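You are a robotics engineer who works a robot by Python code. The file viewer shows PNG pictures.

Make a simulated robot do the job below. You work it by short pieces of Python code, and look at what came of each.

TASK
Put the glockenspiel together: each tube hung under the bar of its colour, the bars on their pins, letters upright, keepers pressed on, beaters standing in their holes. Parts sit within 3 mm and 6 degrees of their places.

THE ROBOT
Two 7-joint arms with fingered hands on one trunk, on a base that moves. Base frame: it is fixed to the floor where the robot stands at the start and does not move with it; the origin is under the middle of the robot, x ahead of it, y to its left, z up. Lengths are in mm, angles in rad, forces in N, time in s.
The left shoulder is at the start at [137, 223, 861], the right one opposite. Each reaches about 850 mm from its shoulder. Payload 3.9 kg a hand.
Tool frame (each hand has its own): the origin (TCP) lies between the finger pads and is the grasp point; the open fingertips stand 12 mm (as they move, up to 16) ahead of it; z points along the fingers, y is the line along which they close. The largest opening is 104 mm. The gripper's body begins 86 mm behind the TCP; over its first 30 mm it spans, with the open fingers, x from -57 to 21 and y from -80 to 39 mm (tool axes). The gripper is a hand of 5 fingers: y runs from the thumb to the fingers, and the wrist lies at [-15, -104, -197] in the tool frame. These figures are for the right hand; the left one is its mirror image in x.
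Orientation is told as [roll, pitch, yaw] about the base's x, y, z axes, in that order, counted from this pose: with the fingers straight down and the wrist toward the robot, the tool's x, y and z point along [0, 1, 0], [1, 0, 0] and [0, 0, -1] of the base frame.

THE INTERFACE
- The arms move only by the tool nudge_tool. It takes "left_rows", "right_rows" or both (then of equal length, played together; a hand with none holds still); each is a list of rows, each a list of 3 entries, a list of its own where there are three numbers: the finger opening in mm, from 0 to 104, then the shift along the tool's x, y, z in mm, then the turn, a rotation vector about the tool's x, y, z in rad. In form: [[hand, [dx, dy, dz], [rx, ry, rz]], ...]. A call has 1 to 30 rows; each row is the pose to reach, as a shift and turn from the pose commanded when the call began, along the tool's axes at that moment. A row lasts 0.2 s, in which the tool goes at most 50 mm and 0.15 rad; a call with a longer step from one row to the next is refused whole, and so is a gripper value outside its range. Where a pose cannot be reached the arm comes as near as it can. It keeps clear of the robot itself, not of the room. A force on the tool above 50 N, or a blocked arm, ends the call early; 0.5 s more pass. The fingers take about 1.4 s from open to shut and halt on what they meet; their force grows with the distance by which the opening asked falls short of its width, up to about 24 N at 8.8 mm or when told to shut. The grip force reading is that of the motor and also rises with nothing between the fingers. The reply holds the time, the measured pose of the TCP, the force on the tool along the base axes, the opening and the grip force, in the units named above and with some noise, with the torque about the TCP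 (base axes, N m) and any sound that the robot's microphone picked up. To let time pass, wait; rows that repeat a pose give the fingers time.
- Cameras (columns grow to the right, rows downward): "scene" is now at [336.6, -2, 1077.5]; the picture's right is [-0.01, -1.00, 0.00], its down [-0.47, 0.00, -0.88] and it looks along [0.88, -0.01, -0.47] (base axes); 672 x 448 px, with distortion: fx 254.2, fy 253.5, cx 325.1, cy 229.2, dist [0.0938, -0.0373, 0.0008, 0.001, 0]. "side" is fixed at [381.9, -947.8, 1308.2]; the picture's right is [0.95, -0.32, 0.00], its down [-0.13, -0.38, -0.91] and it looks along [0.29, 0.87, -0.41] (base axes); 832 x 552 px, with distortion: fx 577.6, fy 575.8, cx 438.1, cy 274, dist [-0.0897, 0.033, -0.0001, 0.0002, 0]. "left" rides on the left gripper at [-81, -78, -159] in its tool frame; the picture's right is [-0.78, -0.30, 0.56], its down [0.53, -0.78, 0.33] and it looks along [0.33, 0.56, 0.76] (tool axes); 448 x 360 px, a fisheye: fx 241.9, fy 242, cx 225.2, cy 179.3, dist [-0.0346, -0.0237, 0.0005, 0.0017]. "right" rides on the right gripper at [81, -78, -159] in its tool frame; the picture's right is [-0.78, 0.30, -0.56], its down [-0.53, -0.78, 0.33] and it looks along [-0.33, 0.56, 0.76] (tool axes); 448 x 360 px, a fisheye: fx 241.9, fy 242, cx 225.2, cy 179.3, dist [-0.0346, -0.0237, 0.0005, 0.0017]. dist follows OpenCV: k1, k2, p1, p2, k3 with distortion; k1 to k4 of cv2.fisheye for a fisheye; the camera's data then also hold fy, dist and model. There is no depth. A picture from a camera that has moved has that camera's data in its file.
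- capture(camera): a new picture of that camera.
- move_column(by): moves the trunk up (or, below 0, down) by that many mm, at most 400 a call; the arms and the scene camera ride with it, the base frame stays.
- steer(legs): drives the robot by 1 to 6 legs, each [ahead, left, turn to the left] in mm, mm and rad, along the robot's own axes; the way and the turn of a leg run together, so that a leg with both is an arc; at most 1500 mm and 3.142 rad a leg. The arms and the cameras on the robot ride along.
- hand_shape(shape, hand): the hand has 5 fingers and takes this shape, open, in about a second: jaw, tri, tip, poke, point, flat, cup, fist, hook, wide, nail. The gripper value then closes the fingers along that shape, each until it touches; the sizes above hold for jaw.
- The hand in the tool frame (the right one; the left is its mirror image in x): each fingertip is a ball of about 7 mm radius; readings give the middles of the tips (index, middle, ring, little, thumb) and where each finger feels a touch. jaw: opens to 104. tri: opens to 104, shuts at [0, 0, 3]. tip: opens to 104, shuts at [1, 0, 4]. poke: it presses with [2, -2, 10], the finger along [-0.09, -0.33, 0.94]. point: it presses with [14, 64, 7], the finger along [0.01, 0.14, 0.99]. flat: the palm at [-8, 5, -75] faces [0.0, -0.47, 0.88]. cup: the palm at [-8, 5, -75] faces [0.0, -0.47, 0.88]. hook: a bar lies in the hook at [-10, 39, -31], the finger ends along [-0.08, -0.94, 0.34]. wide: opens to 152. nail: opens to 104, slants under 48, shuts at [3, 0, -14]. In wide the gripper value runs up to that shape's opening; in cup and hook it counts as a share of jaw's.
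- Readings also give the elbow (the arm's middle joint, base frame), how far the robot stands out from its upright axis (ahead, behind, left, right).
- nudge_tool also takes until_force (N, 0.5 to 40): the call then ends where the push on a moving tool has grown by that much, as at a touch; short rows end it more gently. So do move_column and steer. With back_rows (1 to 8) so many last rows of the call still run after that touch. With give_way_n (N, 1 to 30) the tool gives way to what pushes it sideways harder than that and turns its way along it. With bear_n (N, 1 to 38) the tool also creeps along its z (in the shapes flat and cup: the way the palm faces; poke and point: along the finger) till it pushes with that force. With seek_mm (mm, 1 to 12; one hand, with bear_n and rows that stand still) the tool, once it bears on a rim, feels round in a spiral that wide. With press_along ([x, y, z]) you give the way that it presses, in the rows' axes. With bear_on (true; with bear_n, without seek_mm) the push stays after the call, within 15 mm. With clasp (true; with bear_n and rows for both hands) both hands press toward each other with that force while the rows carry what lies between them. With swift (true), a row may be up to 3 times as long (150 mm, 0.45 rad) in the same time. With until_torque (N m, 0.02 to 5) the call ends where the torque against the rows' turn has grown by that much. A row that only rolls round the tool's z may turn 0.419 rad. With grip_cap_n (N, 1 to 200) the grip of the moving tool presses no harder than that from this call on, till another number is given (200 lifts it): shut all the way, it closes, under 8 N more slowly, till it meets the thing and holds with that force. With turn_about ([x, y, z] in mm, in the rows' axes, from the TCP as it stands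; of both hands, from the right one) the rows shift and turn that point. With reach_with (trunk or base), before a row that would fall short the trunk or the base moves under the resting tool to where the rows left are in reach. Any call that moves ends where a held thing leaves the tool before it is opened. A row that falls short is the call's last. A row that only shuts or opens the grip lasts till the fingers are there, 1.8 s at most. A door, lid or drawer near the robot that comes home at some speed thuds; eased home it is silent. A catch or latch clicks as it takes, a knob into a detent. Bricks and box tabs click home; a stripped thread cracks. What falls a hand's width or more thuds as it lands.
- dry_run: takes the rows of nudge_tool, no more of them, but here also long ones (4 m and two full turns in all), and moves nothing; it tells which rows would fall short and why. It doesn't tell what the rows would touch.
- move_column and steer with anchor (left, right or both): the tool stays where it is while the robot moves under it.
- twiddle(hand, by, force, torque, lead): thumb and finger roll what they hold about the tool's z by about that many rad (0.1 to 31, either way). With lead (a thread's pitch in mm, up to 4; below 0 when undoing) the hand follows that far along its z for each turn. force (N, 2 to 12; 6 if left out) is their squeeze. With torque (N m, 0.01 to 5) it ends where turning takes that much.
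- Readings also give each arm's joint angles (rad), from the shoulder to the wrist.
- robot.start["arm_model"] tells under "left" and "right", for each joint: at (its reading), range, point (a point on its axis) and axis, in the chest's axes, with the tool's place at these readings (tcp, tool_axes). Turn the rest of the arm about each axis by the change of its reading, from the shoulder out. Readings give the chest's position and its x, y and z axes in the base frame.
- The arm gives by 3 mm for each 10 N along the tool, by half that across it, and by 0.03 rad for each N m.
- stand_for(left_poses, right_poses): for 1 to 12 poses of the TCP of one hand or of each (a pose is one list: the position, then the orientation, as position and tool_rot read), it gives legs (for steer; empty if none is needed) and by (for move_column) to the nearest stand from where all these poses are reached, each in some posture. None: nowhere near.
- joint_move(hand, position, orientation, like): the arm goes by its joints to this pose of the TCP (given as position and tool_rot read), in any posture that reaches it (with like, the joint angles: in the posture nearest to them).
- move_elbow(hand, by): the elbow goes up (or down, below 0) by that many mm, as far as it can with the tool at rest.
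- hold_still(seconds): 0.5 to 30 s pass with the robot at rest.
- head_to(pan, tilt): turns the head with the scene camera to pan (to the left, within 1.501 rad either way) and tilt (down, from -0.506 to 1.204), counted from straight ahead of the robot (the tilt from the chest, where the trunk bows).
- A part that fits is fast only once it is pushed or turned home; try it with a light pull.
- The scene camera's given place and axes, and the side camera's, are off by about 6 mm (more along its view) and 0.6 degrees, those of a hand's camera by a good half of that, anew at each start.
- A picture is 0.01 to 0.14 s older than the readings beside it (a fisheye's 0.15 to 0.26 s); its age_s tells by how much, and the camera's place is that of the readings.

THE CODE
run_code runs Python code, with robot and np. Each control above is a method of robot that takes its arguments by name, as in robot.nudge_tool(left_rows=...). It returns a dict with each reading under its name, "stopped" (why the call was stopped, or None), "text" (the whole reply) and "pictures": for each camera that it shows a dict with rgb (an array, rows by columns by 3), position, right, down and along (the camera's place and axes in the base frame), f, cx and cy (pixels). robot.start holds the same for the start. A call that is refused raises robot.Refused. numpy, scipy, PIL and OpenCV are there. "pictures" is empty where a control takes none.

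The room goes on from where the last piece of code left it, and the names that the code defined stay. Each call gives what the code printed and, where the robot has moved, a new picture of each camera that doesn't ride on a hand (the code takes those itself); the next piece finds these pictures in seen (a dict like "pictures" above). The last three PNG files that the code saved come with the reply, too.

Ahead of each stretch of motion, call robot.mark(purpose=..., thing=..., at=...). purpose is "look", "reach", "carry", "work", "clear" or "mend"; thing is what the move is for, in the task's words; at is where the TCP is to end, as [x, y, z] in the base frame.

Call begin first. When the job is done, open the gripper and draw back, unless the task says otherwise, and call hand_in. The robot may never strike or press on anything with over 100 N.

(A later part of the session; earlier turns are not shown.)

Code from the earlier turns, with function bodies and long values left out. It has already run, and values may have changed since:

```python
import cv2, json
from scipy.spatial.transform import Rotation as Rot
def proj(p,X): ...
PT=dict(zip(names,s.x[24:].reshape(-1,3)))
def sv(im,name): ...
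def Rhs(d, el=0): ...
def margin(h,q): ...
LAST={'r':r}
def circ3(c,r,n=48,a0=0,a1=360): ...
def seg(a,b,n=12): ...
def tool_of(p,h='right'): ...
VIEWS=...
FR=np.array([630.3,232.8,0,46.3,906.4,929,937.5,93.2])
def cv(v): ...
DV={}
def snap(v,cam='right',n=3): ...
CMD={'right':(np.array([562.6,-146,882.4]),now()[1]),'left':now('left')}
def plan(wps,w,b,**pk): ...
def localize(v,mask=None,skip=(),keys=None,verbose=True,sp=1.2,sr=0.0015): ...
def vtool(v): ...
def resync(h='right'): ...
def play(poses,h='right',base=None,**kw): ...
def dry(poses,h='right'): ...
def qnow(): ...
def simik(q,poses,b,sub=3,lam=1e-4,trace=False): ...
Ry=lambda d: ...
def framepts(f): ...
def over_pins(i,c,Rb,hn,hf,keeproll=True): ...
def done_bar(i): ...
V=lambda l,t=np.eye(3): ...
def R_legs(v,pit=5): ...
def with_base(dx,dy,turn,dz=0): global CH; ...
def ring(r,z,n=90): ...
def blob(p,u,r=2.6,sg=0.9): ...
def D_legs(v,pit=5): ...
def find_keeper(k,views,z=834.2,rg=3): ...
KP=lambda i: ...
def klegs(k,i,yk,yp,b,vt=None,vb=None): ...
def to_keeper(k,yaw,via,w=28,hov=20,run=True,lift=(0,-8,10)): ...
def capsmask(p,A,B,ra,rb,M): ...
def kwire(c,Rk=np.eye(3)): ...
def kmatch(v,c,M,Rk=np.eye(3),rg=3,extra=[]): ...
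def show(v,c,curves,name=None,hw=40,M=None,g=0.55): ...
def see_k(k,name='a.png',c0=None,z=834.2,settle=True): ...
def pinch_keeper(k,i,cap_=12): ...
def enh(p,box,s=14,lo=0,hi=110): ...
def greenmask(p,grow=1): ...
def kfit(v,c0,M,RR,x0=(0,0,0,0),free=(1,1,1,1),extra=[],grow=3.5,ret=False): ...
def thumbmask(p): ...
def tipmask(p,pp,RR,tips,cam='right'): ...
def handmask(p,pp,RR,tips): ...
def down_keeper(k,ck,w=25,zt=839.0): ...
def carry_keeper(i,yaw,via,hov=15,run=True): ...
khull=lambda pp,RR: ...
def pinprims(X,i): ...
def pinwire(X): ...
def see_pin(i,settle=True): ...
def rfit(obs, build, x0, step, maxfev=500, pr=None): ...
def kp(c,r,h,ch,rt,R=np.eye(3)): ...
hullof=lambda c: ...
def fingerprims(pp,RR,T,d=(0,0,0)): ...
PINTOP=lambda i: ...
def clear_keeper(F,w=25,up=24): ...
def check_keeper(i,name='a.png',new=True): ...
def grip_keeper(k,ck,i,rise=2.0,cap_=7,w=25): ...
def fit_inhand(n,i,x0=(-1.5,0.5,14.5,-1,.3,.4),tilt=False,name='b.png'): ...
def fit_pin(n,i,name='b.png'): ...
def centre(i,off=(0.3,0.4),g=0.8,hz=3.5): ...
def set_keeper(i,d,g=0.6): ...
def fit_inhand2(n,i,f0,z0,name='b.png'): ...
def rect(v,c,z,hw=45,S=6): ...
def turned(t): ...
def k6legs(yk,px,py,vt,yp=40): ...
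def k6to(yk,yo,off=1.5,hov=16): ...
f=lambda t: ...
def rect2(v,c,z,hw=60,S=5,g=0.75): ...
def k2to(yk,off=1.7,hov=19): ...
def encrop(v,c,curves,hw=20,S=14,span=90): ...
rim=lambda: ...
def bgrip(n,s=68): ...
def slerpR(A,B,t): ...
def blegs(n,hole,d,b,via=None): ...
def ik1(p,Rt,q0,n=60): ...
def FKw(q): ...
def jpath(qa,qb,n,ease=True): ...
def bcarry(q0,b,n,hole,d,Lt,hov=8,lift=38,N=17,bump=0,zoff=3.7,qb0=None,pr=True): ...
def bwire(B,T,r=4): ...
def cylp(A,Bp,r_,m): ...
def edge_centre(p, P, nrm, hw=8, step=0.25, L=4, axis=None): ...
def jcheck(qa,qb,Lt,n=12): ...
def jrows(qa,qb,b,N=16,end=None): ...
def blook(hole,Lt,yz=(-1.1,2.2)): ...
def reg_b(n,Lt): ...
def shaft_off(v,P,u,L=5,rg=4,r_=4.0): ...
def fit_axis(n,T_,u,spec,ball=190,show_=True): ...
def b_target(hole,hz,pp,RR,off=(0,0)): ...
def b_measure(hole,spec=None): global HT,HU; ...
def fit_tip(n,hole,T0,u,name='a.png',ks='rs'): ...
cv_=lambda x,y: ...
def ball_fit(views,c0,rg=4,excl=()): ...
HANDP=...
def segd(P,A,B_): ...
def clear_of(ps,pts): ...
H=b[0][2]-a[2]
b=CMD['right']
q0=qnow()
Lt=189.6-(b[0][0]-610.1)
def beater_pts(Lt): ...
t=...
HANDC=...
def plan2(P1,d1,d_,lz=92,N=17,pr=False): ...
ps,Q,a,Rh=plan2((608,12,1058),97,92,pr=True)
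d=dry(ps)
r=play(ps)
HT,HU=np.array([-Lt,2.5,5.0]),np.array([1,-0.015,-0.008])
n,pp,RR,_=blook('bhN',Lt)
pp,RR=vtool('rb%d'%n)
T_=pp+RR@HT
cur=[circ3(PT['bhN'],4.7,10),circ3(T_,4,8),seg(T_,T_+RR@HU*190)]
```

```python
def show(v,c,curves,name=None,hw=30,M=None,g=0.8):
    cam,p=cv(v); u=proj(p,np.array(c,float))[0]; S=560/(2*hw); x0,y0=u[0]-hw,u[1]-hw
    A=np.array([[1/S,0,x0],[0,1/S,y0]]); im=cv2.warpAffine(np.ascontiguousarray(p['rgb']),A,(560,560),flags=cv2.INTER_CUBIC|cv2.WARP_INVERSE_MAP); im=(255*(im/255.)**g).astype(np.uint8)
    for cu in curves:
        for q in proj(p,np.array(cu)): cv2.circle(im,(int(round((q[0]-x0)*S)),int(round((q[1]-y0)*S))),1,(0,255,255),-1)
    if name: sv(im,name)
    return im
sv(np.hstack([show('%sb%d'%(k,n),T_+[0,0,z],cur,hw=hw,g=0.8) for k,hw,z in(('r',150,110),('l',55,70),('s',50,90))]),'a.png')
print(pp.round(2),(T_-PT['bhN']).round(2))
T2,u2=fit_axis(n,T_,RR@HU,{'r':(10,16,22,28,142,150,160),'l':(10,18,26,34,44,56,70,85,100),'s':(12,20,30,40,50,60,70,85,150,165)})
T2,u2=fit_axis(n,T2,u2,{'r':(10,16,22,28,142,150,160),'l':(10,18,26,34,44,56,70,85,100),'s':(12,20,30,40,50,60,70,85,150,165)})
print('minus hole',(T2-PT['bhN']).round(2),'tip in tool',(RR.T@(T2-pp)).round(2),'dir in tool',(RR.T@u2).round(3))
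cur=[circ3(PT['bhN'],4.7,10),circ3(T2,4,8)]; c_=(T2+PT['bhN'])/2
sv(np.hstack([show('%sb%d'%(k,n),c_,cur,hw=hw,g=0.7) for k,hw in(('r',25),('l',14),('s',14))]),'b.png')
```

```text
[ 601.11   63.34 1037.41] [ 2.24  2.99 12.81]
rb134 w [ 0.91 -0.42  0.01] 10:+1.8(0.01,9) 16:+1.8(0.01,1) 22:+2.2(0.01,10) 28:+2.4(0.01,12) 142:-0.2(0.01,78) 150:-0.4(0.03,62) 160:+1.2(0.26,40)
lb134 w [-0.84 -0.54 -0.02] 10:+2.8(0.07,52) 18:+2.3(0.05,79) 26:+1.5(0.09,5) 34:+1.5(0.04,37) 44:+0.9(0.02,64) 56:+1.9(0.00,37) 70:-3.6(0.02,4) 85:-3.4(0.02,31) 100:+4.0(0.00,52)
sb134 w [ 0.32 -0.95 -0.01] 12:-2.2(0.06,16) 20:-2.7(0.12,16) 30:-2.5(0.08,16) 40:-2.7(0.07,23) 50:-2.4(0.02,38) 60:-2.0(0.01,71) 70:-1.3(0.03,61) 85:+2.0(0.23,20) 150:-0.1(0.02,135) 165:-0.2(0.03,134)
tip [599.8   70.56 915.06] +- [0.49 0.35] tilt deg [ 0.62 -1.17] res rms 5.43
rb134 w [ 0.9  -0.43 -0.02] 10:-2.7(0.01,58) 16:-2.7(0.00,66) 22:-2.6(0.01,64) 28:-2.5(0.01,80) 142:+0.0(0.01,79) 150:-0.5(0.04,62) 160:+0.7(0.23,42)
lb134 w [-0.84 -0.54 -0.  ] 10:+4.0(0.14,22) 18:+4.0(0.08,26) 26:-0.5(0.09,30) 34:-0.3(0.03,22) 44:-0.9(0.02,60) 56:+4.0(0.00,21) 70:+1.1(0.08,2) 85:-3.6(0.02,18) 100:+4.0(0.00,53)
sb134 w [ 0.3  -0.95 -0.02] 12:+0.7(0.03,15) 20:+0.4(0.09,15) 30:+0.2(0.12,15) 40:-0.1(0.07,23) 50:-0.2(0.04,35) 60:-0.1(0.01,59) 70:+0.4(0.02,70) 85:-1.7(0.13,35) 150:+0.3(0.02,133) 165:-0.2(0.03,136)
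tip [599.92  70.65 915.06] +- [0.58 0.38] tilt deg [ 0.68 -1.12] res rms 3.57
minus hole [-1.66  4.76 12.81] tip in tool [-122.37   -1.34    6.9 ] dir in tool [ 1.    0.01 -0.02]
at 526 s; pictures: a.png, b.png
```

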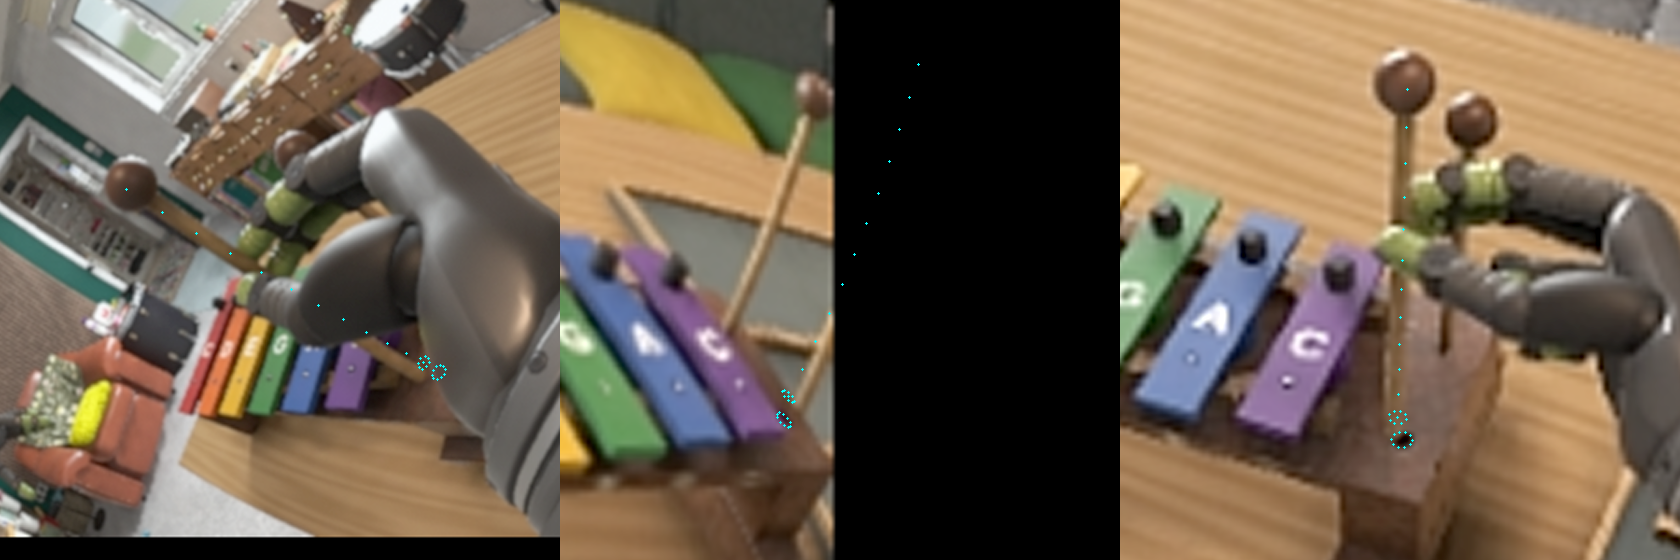

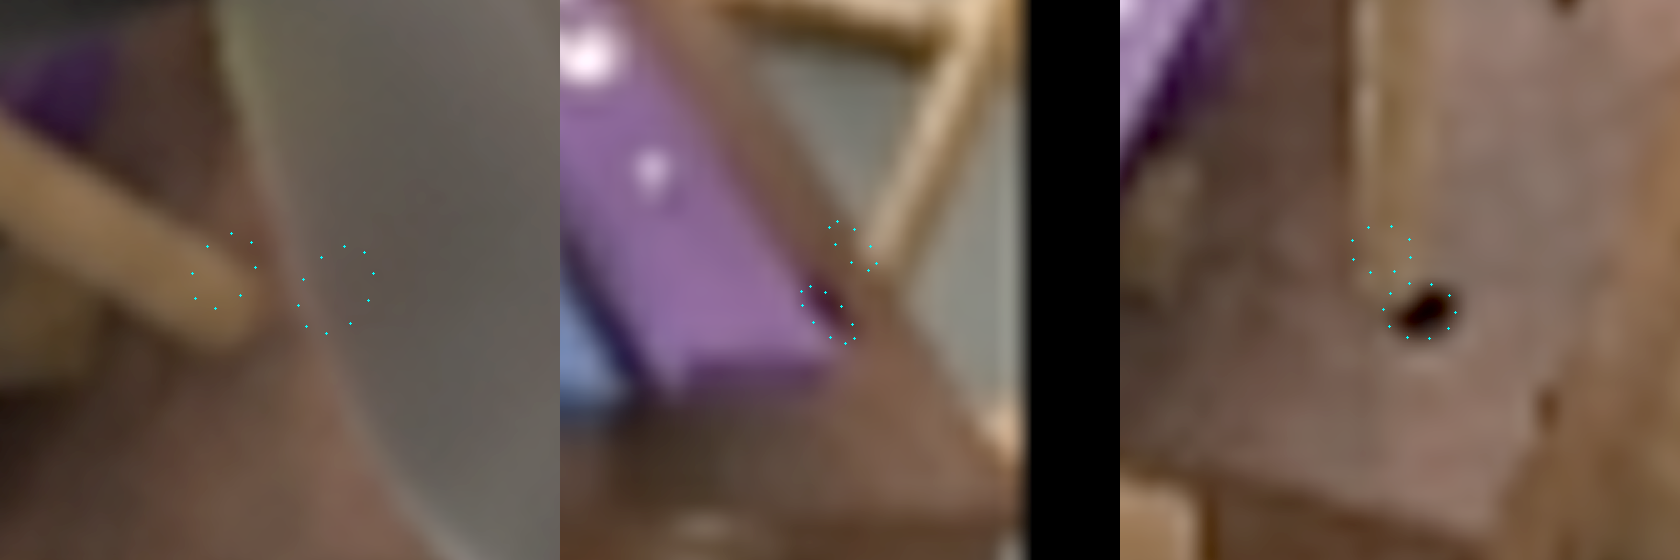

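```python
T2=T2+[-3.8,-1.2,0]; u2=u2+[3.8/145,1.2/145,0]; u2/=np.linalg.norm(u2)
spec={'r':(8,14,20,26,32,142,150),'l':(8,14,20),'s':(12,20,30,40,50,60,70,150,165)}
for it in range(2): T2,u2=fit_axis(n,T2,u2,spec)
print('minus hole',(T2-PT['bhN']).round(2),'tip in tool',(RR.T@(T2-pp)).round(2),'dir in tool',(RR.T@u2).round(3))
cur=[circ3(PT['bhN'],4.7,10),circ3(T2,4,10)]; c_=(T2+PT['bhN'])/2
sv(np.hstack([show('%sb%d'%(k,n),c_,cur,hw=hw,g=0.7) for k,hw in(('r',25),('l',14),('s',14))]),'b.png')
```

```text
rb134 w [ 0.9  -0.44 -0.04] 8:-0.3(0.01,46) 14:-0.2(0.01,61) 20:-0.2(0.00,65) 26:-0.3(0.01,70) 32:-0.3(0.01,88) 142:-0.1(0.01,78) 150:-0.7(0.05,61)
lb134 w [-0.84 -0.55  0.03] 8:+1.5(0.07,33) 14:+1.5(0.08,34) 20:+1.2(0.05,35)
sb134 w [ 0.31 -0.95 -0.02] 12:+0.8(0.02,15) 20:+0.7(0.05,15) 30:+0.3(0.14,14) 40:+0.1(0.07,21) 50:-0.1(0.06,31) 60:-0.2(0.01,52) 70:+0.5(0.02,83) 150:+0.4(0.02,133) 165:-0.1(0.03,138)
tip [595.29  68.47 915.06] +- [0.24 0.31] tilt deg [ 2.29 -0.35] res rms 0.58
rb134 w [ 0.9  -0.44 -0.04] 8:+0.0(0.01,44) 14:+0.2(0.00,58) 20:+0.1(0.00,66) 26:+0.1(0.00,67) 32:+0.0(0.01,86) 142:+0.3(0.01,78) 150:-0.3(0.04,62)
lb134 w [-0.84 -0.55  0.03] 8:+0.3(0.07,33) 14:+0.3(0.08,34) 20:+0.1(0.05,38)
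sb134 w [ 0.31 -0.95 -0.02] 12:+0.4(0.02,15) 20:+0.1(0.05,15) 30:-0.3(0.14,15) 40:-0.4(0.07,19) 50:-0.6(0.06,29) 60:-0.6(0.01,48) 70:+0.0(0.01,83) 150:+0.4(0.02,132) 165:+0.0(0.03,137)
tip [595.28  68.45 915.06] +- [0.24 0.32] tilt deg [ 2.29 -0.35] res rms 0.61
minus hole [-6.3   2.57 12.81] tip in tool [-122.34   -6.05    4.86] dir in tool [ 1.    0.04 -0.  ]
at 526 s; pictures: b.png
```

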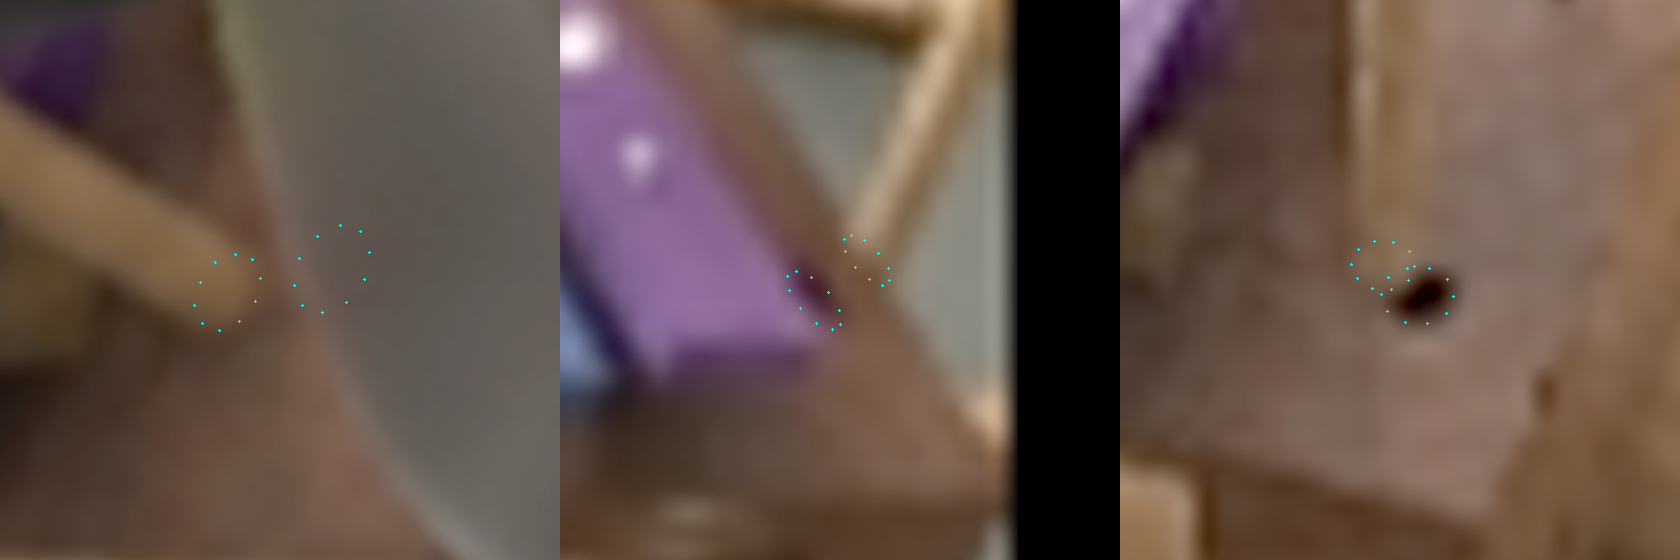

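```python
HT,HU=RR.T@(T2-pp),RR.T@u2
CMD['right']=(pp,RR); a2,Rn=b_target('bhN',2.8,pp,RR,off=(-0.2,0.0)); print((a2-pp).round(1))
r=play([(pp+(a2-pp)*[.6,.6,.4],slerpR(RR,Rn,.6),0),(pp+(a2-pp)*[1,1,.85],Rn,0),(a2,Rn,0)])
spec={'r':(14,20,26,32,142,150),'l':(14,20,26,32),'s':(20,30,40,50,60,70,150,165)}
n,pp,RR,T2,u2=b_measure('bhN',spec)
```

```text
[ 1.2 -1.8 -9.8]
t 526.9  | at [ 601.    60.7 1026.7] off aim [-1.3 -0.8 -0.8] [-0.14 -0.03 -0.02] | F [0.6, -0.6, -0.3]  w 2.9 gf 9.6 | q [ 0.48  1.3  -1.27  2.32  2.13  1.01  0.4 ] elb z 1128
    ['right_touch: [[8.6, 3.6, 4.8], [-8.1, 3.0, 3.8], -, -, [1.4, -4.9, 3.7]]']
tail minus hole (raw) [ 4.1 -3.2  1.8] tilt [-2.47  0.27] [[9.2, 4.5, 4.6], [-7.8, 3.1, 4.1], None, None, [0.6, -3.5, 4.0]] [-0.03, -0.2, -0.16]
lb135 left 22 feats, med 0.15 px shift [ 0.2 -0.3 -0.2] [-0.02 -0.03  0.02]
sb135 scene 21 feats, med 0.18 px shift [-2.  -0.5  1.2] [0.07 0.16 0.04]
rb135 right 9 feats, med 0.11 px shift [ 0.2 -1.1  1.1] [0.03 0.   0.01]
by hand pose [-0.67 -1.79  2.71] tilt [-0.02  0.12]
rb135 w [ 0.9  -0.44  0.  ] 14:-1.0(0.01,17) 20:-1.1(0.01,38) 26:-0.9(0.01,64) 32:-0.9(0.01,71) 142:+0.6(0.01,58) 150:+0.7(0.10,33)
lb135 w [-0.84 -0.54  0.  ] 14:+1.0(0.06,18) 20:+0.9(0.08,27) 26:+0.6(0.06,30) 32:+0.5(0.05,37)
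sb135 w [ 0.32 -0.95  0.  ] 20:-1.9(0.11,22) 30:-0.5(0.16,20) 40:-1.4(0.12,26) 50:-1.1(0.05,42) 60:-1.0(0.03,34) 70:-1.3(0.01,35) 150:+0.8(0.03,161) 165:+0.4(0.02,155)
tip [599.65  64.91 904.96] +- [0.28 0.42] tilt deg [ 0.75 -0.21] res rms 0.8
minus hole [-1.93 -0.98  2.71] tip in tool [-122.29   -7.28    5.71] dir [ 1.    0.06 -0.01]
at 527 s; pictures: scene, side, a.png, b.png
```

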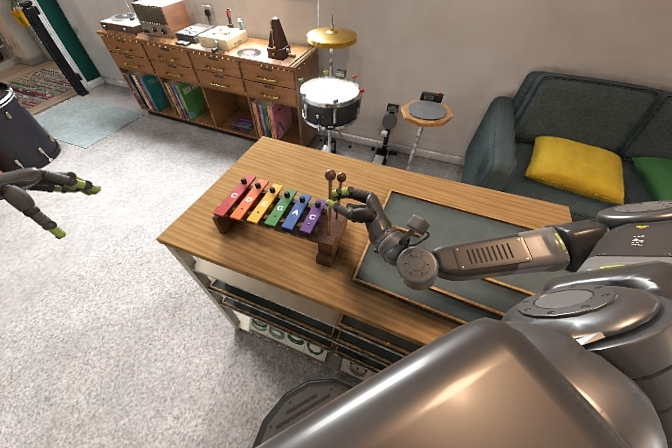

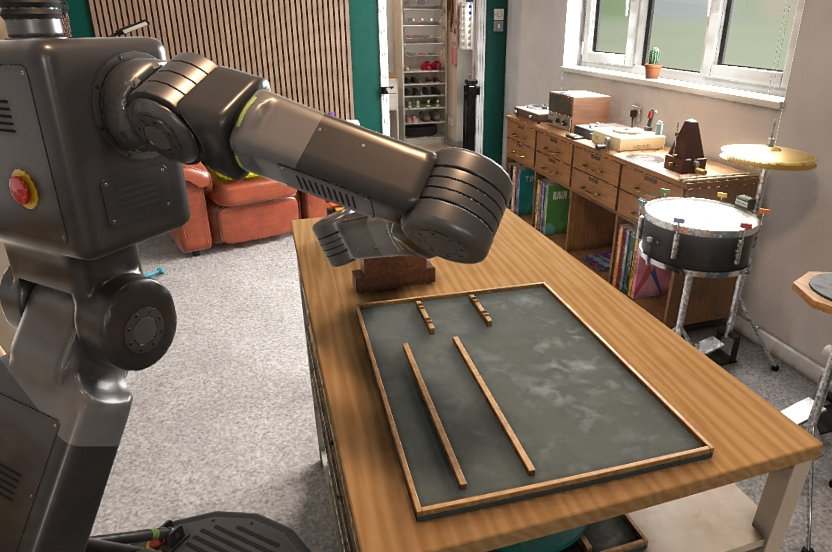

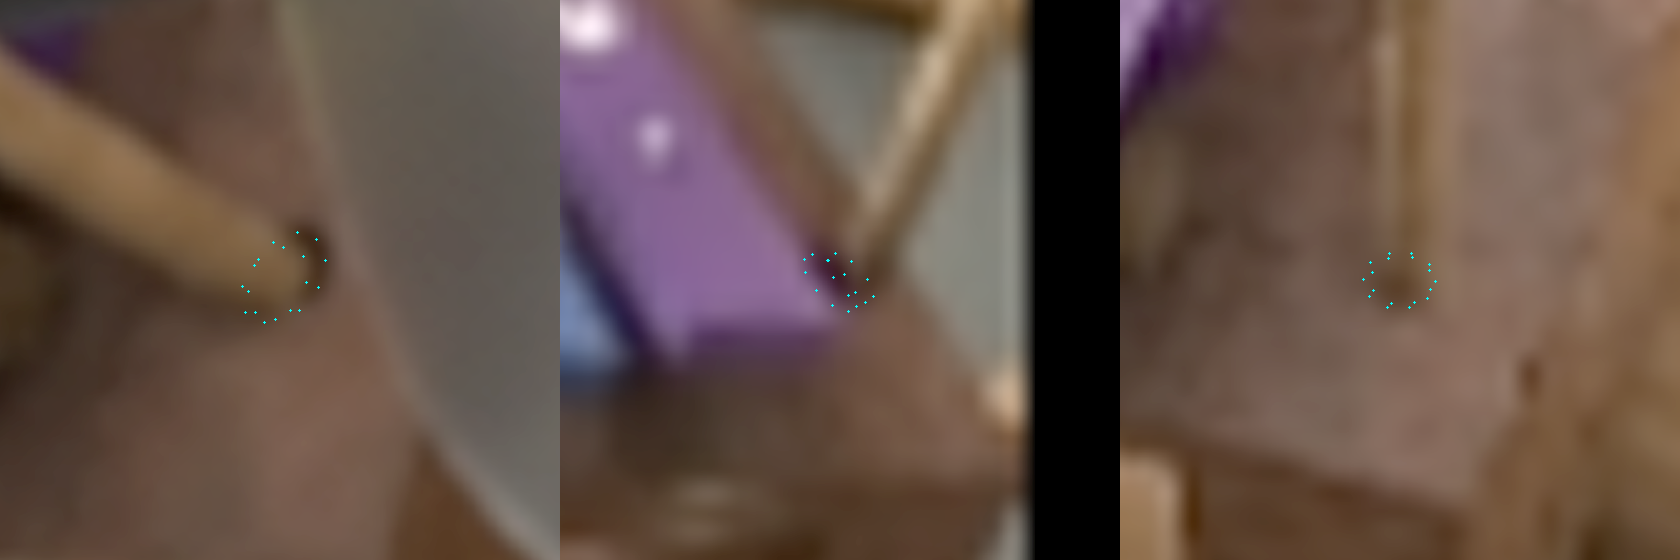

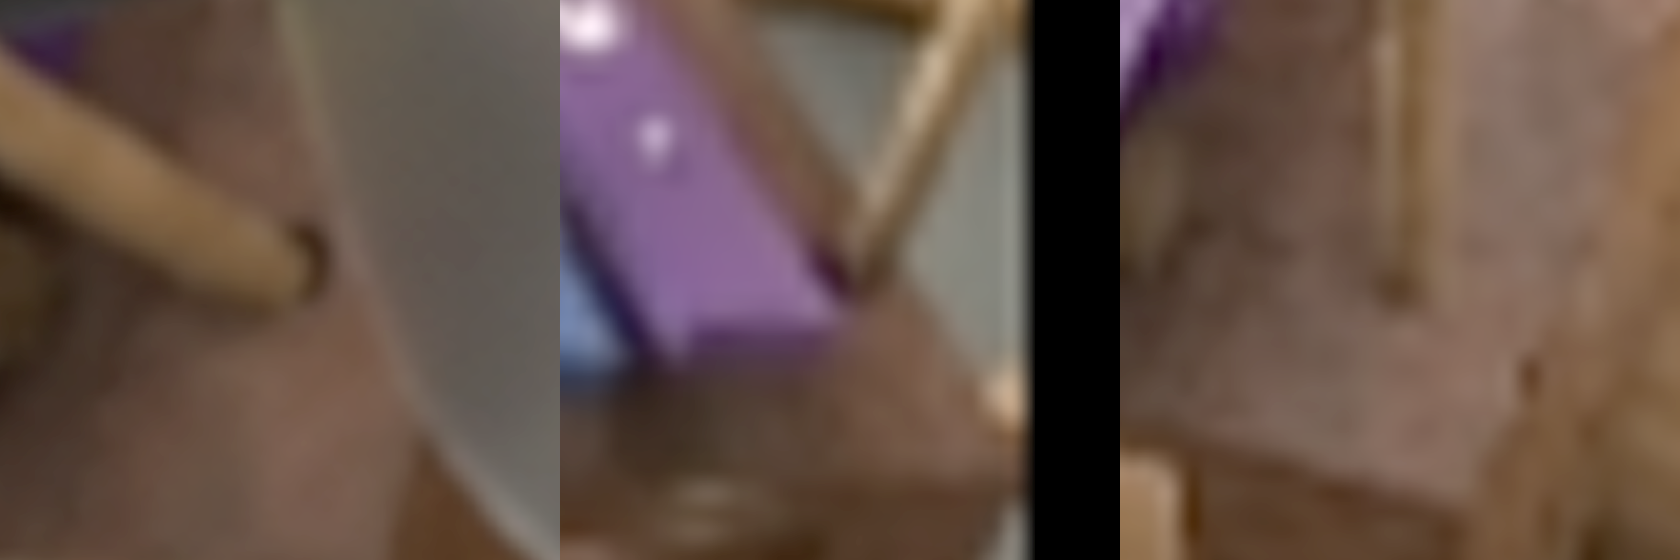

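```python
HT,HU=RR.T@(T2-pp),RR.T@u2; b=CMD['right']
r=play([(b[0]+[1.6,0.75,0],b[1],0)])
n,pp,RR,T2,u2=b_measure('bhN',spec)
p=cv('rb%d'%n)[1]; Tf=fit_tip(n,'bhN',T2,u2,'c.png',ks='rls')
```

```text
t 528.0  | at [ 602.3   62.3 1025.8] off aim [-1.1  1.6 -1.6] [ 0.04 -0.06  0.13] | F [1.0, 0.3, 0.1]  w 2.9 gf 10.1 | q [ 0.49  1.3  -1.27  2.31  2.13  1.01  0.4 ] elb z 1125
    ['right_touch: [[10.5, 3.5, 4.7], [-8.5, 2.6, 4.3], -, -, [1.1, -3.2, 4.4]]']
tail minus hole (raw) [ 4.9 -2.1  1. ] tilt [-2.54  0.21] [[9.7, 3.9, 4.6], [-8.0, 3.8, 4.1], None, None, [1.0, -4.1, 4.8]] [0.48, 0.07, 0.09]
lb136 left 22 feats, med 0.14 px shift [ 0.2 -0.3 -0. ] [-0.02 -0.04  0.04]
sb136 scene 21 feats, med 0.18 px shift [-1.8 -0.   1.3] [0.04 0.18 0.02]
rb136 right 11 feats, med 0.30 px shift [ 1.2 -1.1  0.9] [0.03 0.03 0.01]
by hand pose [-0.1   0.01  1.7 ] tilt [ 0.7  -0.25]
rb136 w [ 0.9  -0.44 -0.01] 14:+0.4(0.01,17) 20:+0.1(0.00,39) 26:+0.1(0.01,62) 32:+0.1(0.01,68) 142:-0.1(0.01,62) 150:+0.0(0.05,35)
lb136 w [-0.84 -0.54  0.01] 14:+0.6(0.05,21) 20:+0.5(0.08,37) 26:+0.4(0.06,36) 32:+0.4(0.05,44)
sb136 w [ 0.31 -0.95 -0.01] 20:+2.3(0.01,19) 30:+2.7(0.02,14) 40:-1.1(0.02,33) 50:-0.7(0.03,31) 60:-0.7(0.01,29) 70:-0.8(0.02,26) 150:-0.2(0.02,154) 165:-1.2(0.02,157)
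tip [601.25  65.22 903.95] +- [0.25 0.43] tilt deg [0.98 0.47] res rms 1.59
minus hole [-0.33 -0.67  1.7 ] tip in tool [-122.28   -7.53    5.04] dir [1.   0.06 0.  ]
136 tip minus hole [-0.56 -0.84  2.1 ] view shifts [ 0.43 -0.52  0.05  0.06  0.62  0.05]
at 528 s; pictures: scene, side, a.png, b.png, c.png
```

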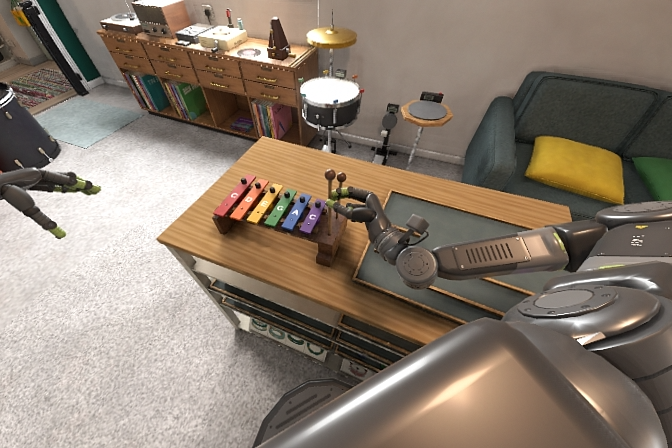

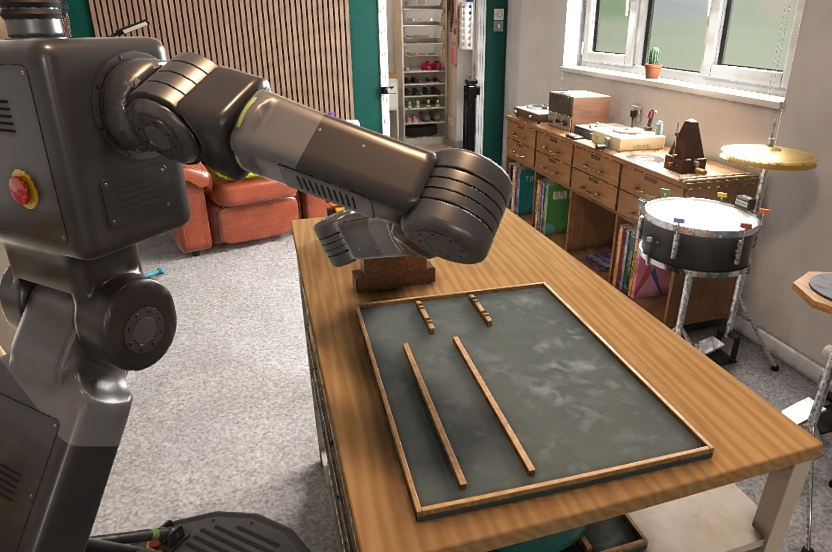

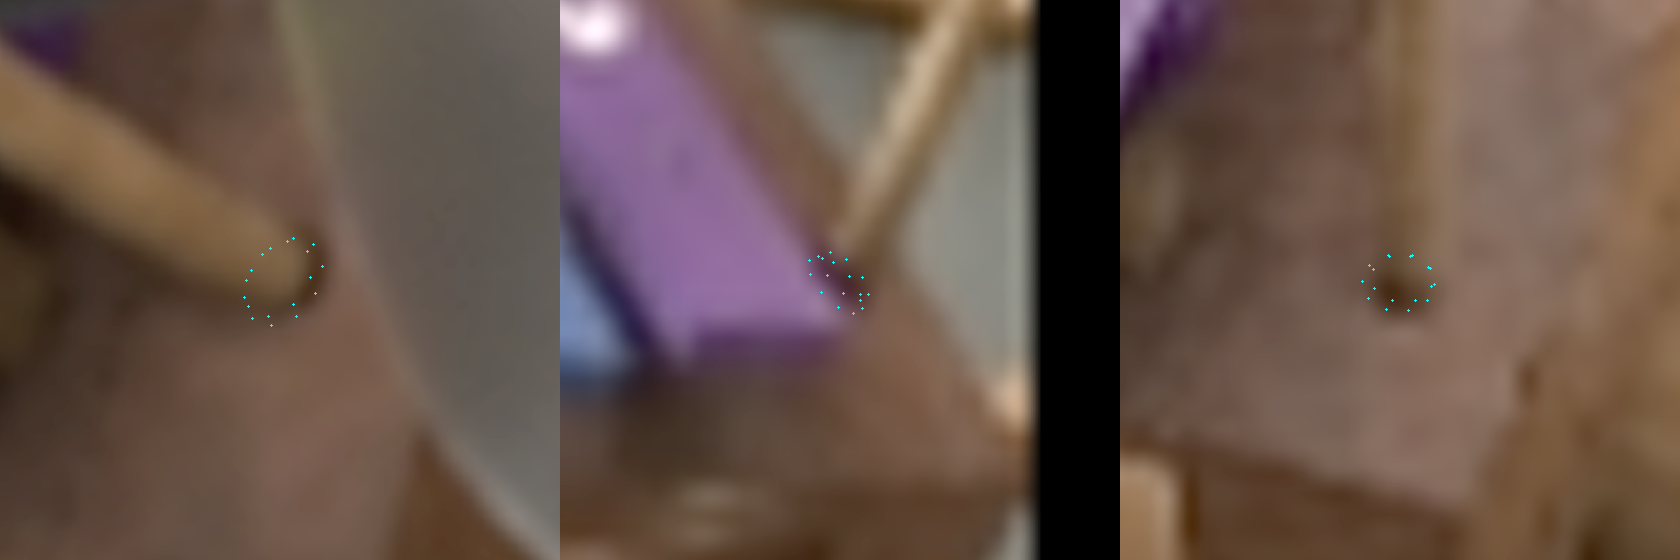

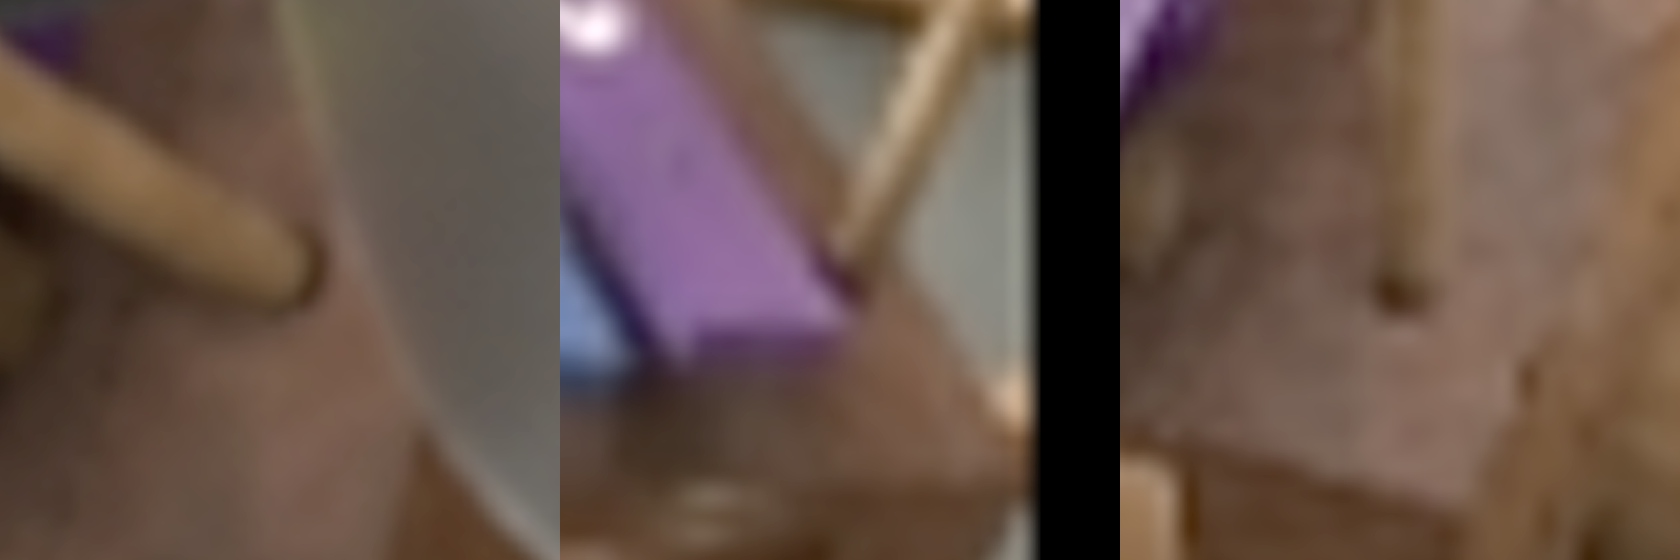

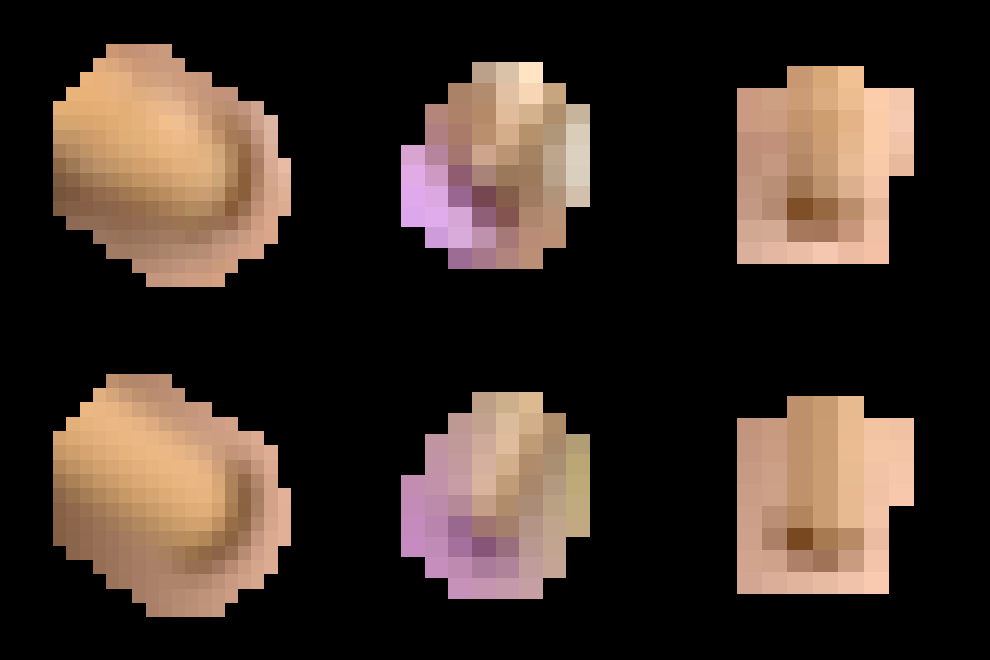

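```python
b=CMD['right']; s=np.array([0.2,0.4,0]); z0=LAST['r']['right_position'][2]; tz0=1.7
r=play([(b[0]+s+[-0.03*max(0,z-8),-0.01*max(0,z-8),-z],b[1],0) for z in(0.5,2.5,5,8,12,17,22,27,32,37,42,45.5,47.5)],until_force=2.5)
print('depth',round(z0-r['right_position'][2]-tz0,1))
```

```text
t 531.4  | at [601.6  62.2 979. ] off aim [-0.9  1.3  0.1] [-0.01  0.08 -0.09] | F [0.1, -0.1, -0.5]  w 1.8 gf 9.8 | q [ 0.42  1.22 -1.3   2.18  2.    1.02  0.48] elb z 1101
    ['right_touch: [[8.7, 3.3, 5.4], [-9.0, 3.4, 5.5], -, -, [0.2, -3.5, 4.5]]']
depth 45.2
at 531 s; pictures: scene, side
```

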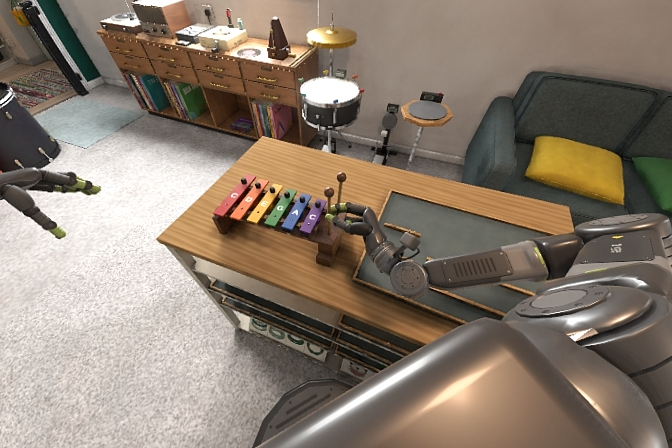

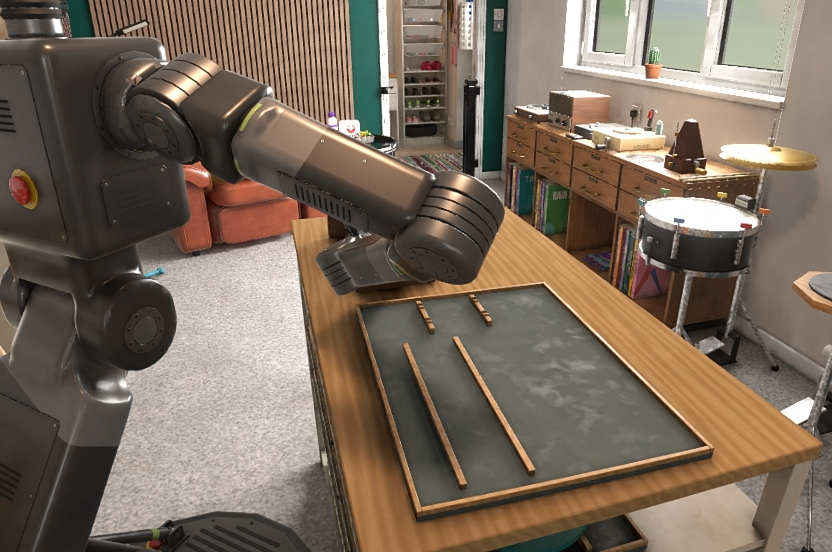

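```python
snap('s204','scene'); snap('r204'); resync(); b=CMD['right']; zt=b[1][:,2]*[1,1,0]
back=[(b[0],b[1],22)]*3+[(b[0]-zt*s+[0.12*max(0,s-20),0,0.2*s],b[1],22) for s in(6,20,42,66,84,92)]
Q=simik(qnow(),back,b,trace=True); print(Q[-1].round(2),margin('right',Q[-1]).min().round(2),(clear_of(back,HANDP)-9).round()); d=dry(back); print(d); assert d.startswith('every')
robot.mark(purpose='clear',thing='beater',at=back[-1][0].round(1).tolist())
r=play(back[:3]); snap('s205','scene'); snap('r205'); print(r.get('right_touch'),r['right_grip_width'])
sv(np.hstack([show(v,PT['bhN']+[0,0,120],[],hw=hw) for v,hw in(('s204',25),('s205',25))]),'a.png'); sv(np.hstack([show(v,PT['bhN']+[0,0,110],[],hw=70) for v in('r204','r205')]),'b.png')
```

```text
[ 0.32  1.51 -1.35  2.25  1.8   1.09  0.78] 0.27 [17. 17. 17. 20. 29. 40. 56. 71. 77.]
every row is in reach
t 533.3  | at [601.6  62.3 979.1] off aim [0.  0.1 0.1] [-0.02  0.01 -0.02] | F [-0.1, 0.2, 0.6] [-0.12, -0.04, -0.03] w 21.0 gf 0.1 | q [ 0.42  1.22 -1.3   2.18  2.    1.02  0.48] elb z 1101
None 21.0
at 533 s; pictures: scene, side, a.png, b.png
```

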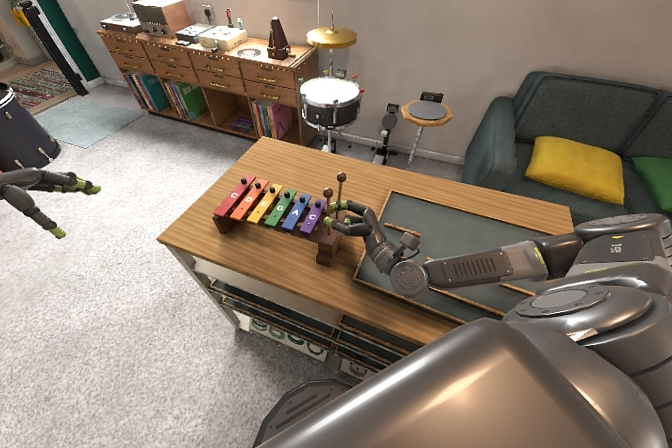

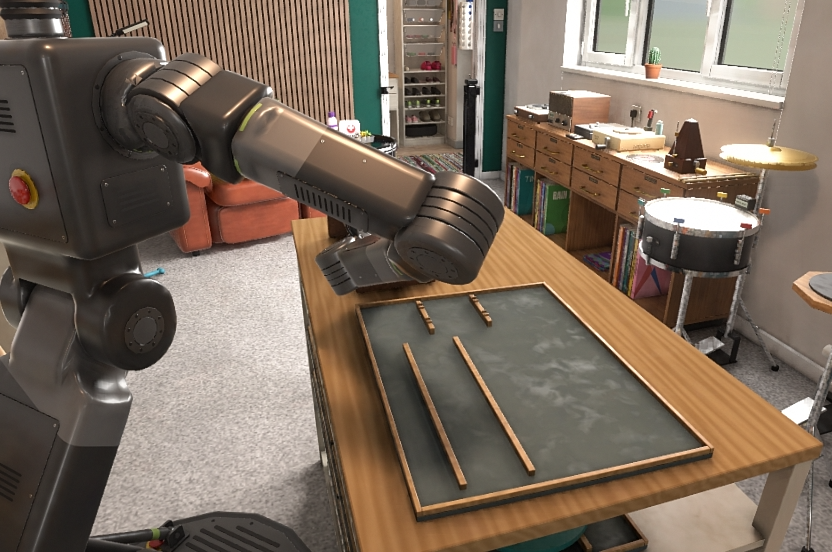

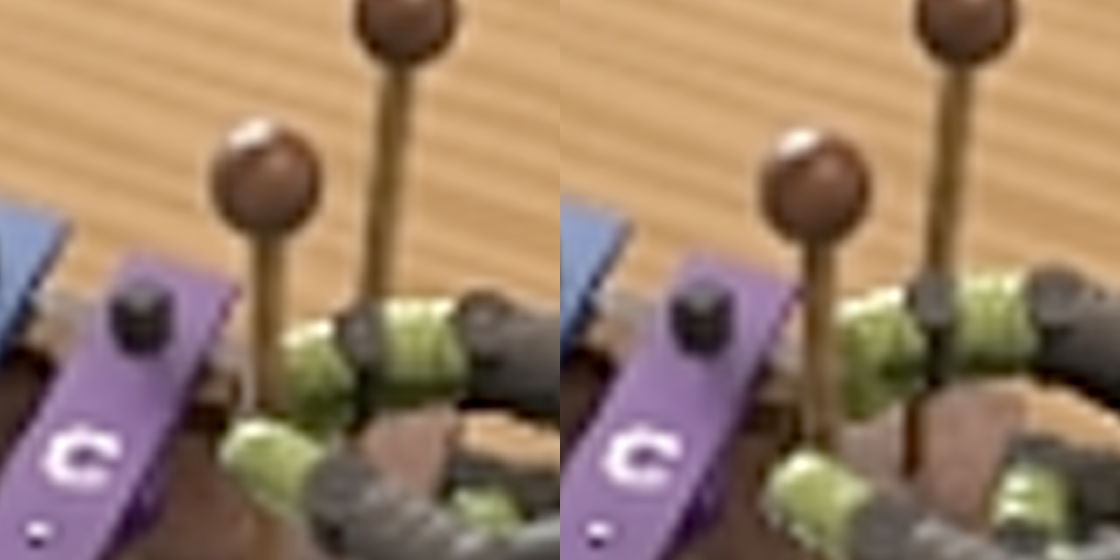

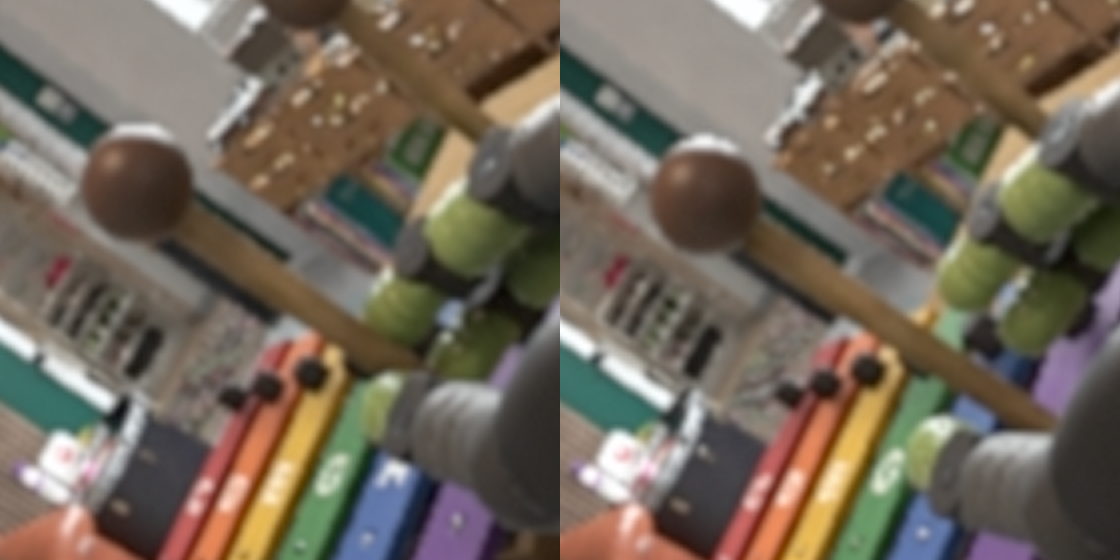

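```python
r=play(back[3:])
LAST['r']=robot.hold_still(seconds=0.5)
for c_,k in(('right','r'),('left','l'),('scene','s'),('side','d')): snap(k+'F',c_); DV[k+'F']=np.zeros(6)
keys=set(framepts(FR))
for k in 'lsr':
    v=k+'F'; p=VIEWS[v][1]; H,W=p['rgb'].shape[:2]; pp,RR=tool_of(VIEWS['rF'][1]); M=handmask(p,pp,RR,LAST['r']['right_fingertips']) if k=='r' else None
    localize(v,M,keys=keys,sp=1.2 if k!='s' else 2.5,sr=0.0015 if k!='s' else 0.003)
cF=np.array([630,200,930.])
sv(np.hstack([show('sF',cF,[],hw=85),show('lF',cF+[0,60,-20],[],hw=110)]),'a.png'); sv(np.hstack([show('rF',cF+[0,-80,20],[],hw=140),show('dF',cF,[],hw=80)]),'b.png')
```

```text
t 535.0  | at [614.  -30.6 996.6] off aim [ 0.9 -0.9 -0.8] [-0.03  0.13  0.11] | F [0.0, 0.8, -0.4]  w 21.0 gf 0.0 | q [ 0.3   1.52 -1.34  2.26  1.79  1.1   0.79] elb z 1186
lF left 24 feats, med 0.11 px shift [ 0.1 -0.2  0.1] [-0.01 -0.05  0.06]
sF scene 22 feats, med 0.13 px shift [-1.4 -1.4 -0.3] [0.14 0.08 0.02]
rF right 19 feats, med 0.18 px shift [ 1.1 -2.9  3. ] [-0.05  0.18 -0.  ]
at 536 s; pictures: scene, side, a.png, b.png
```

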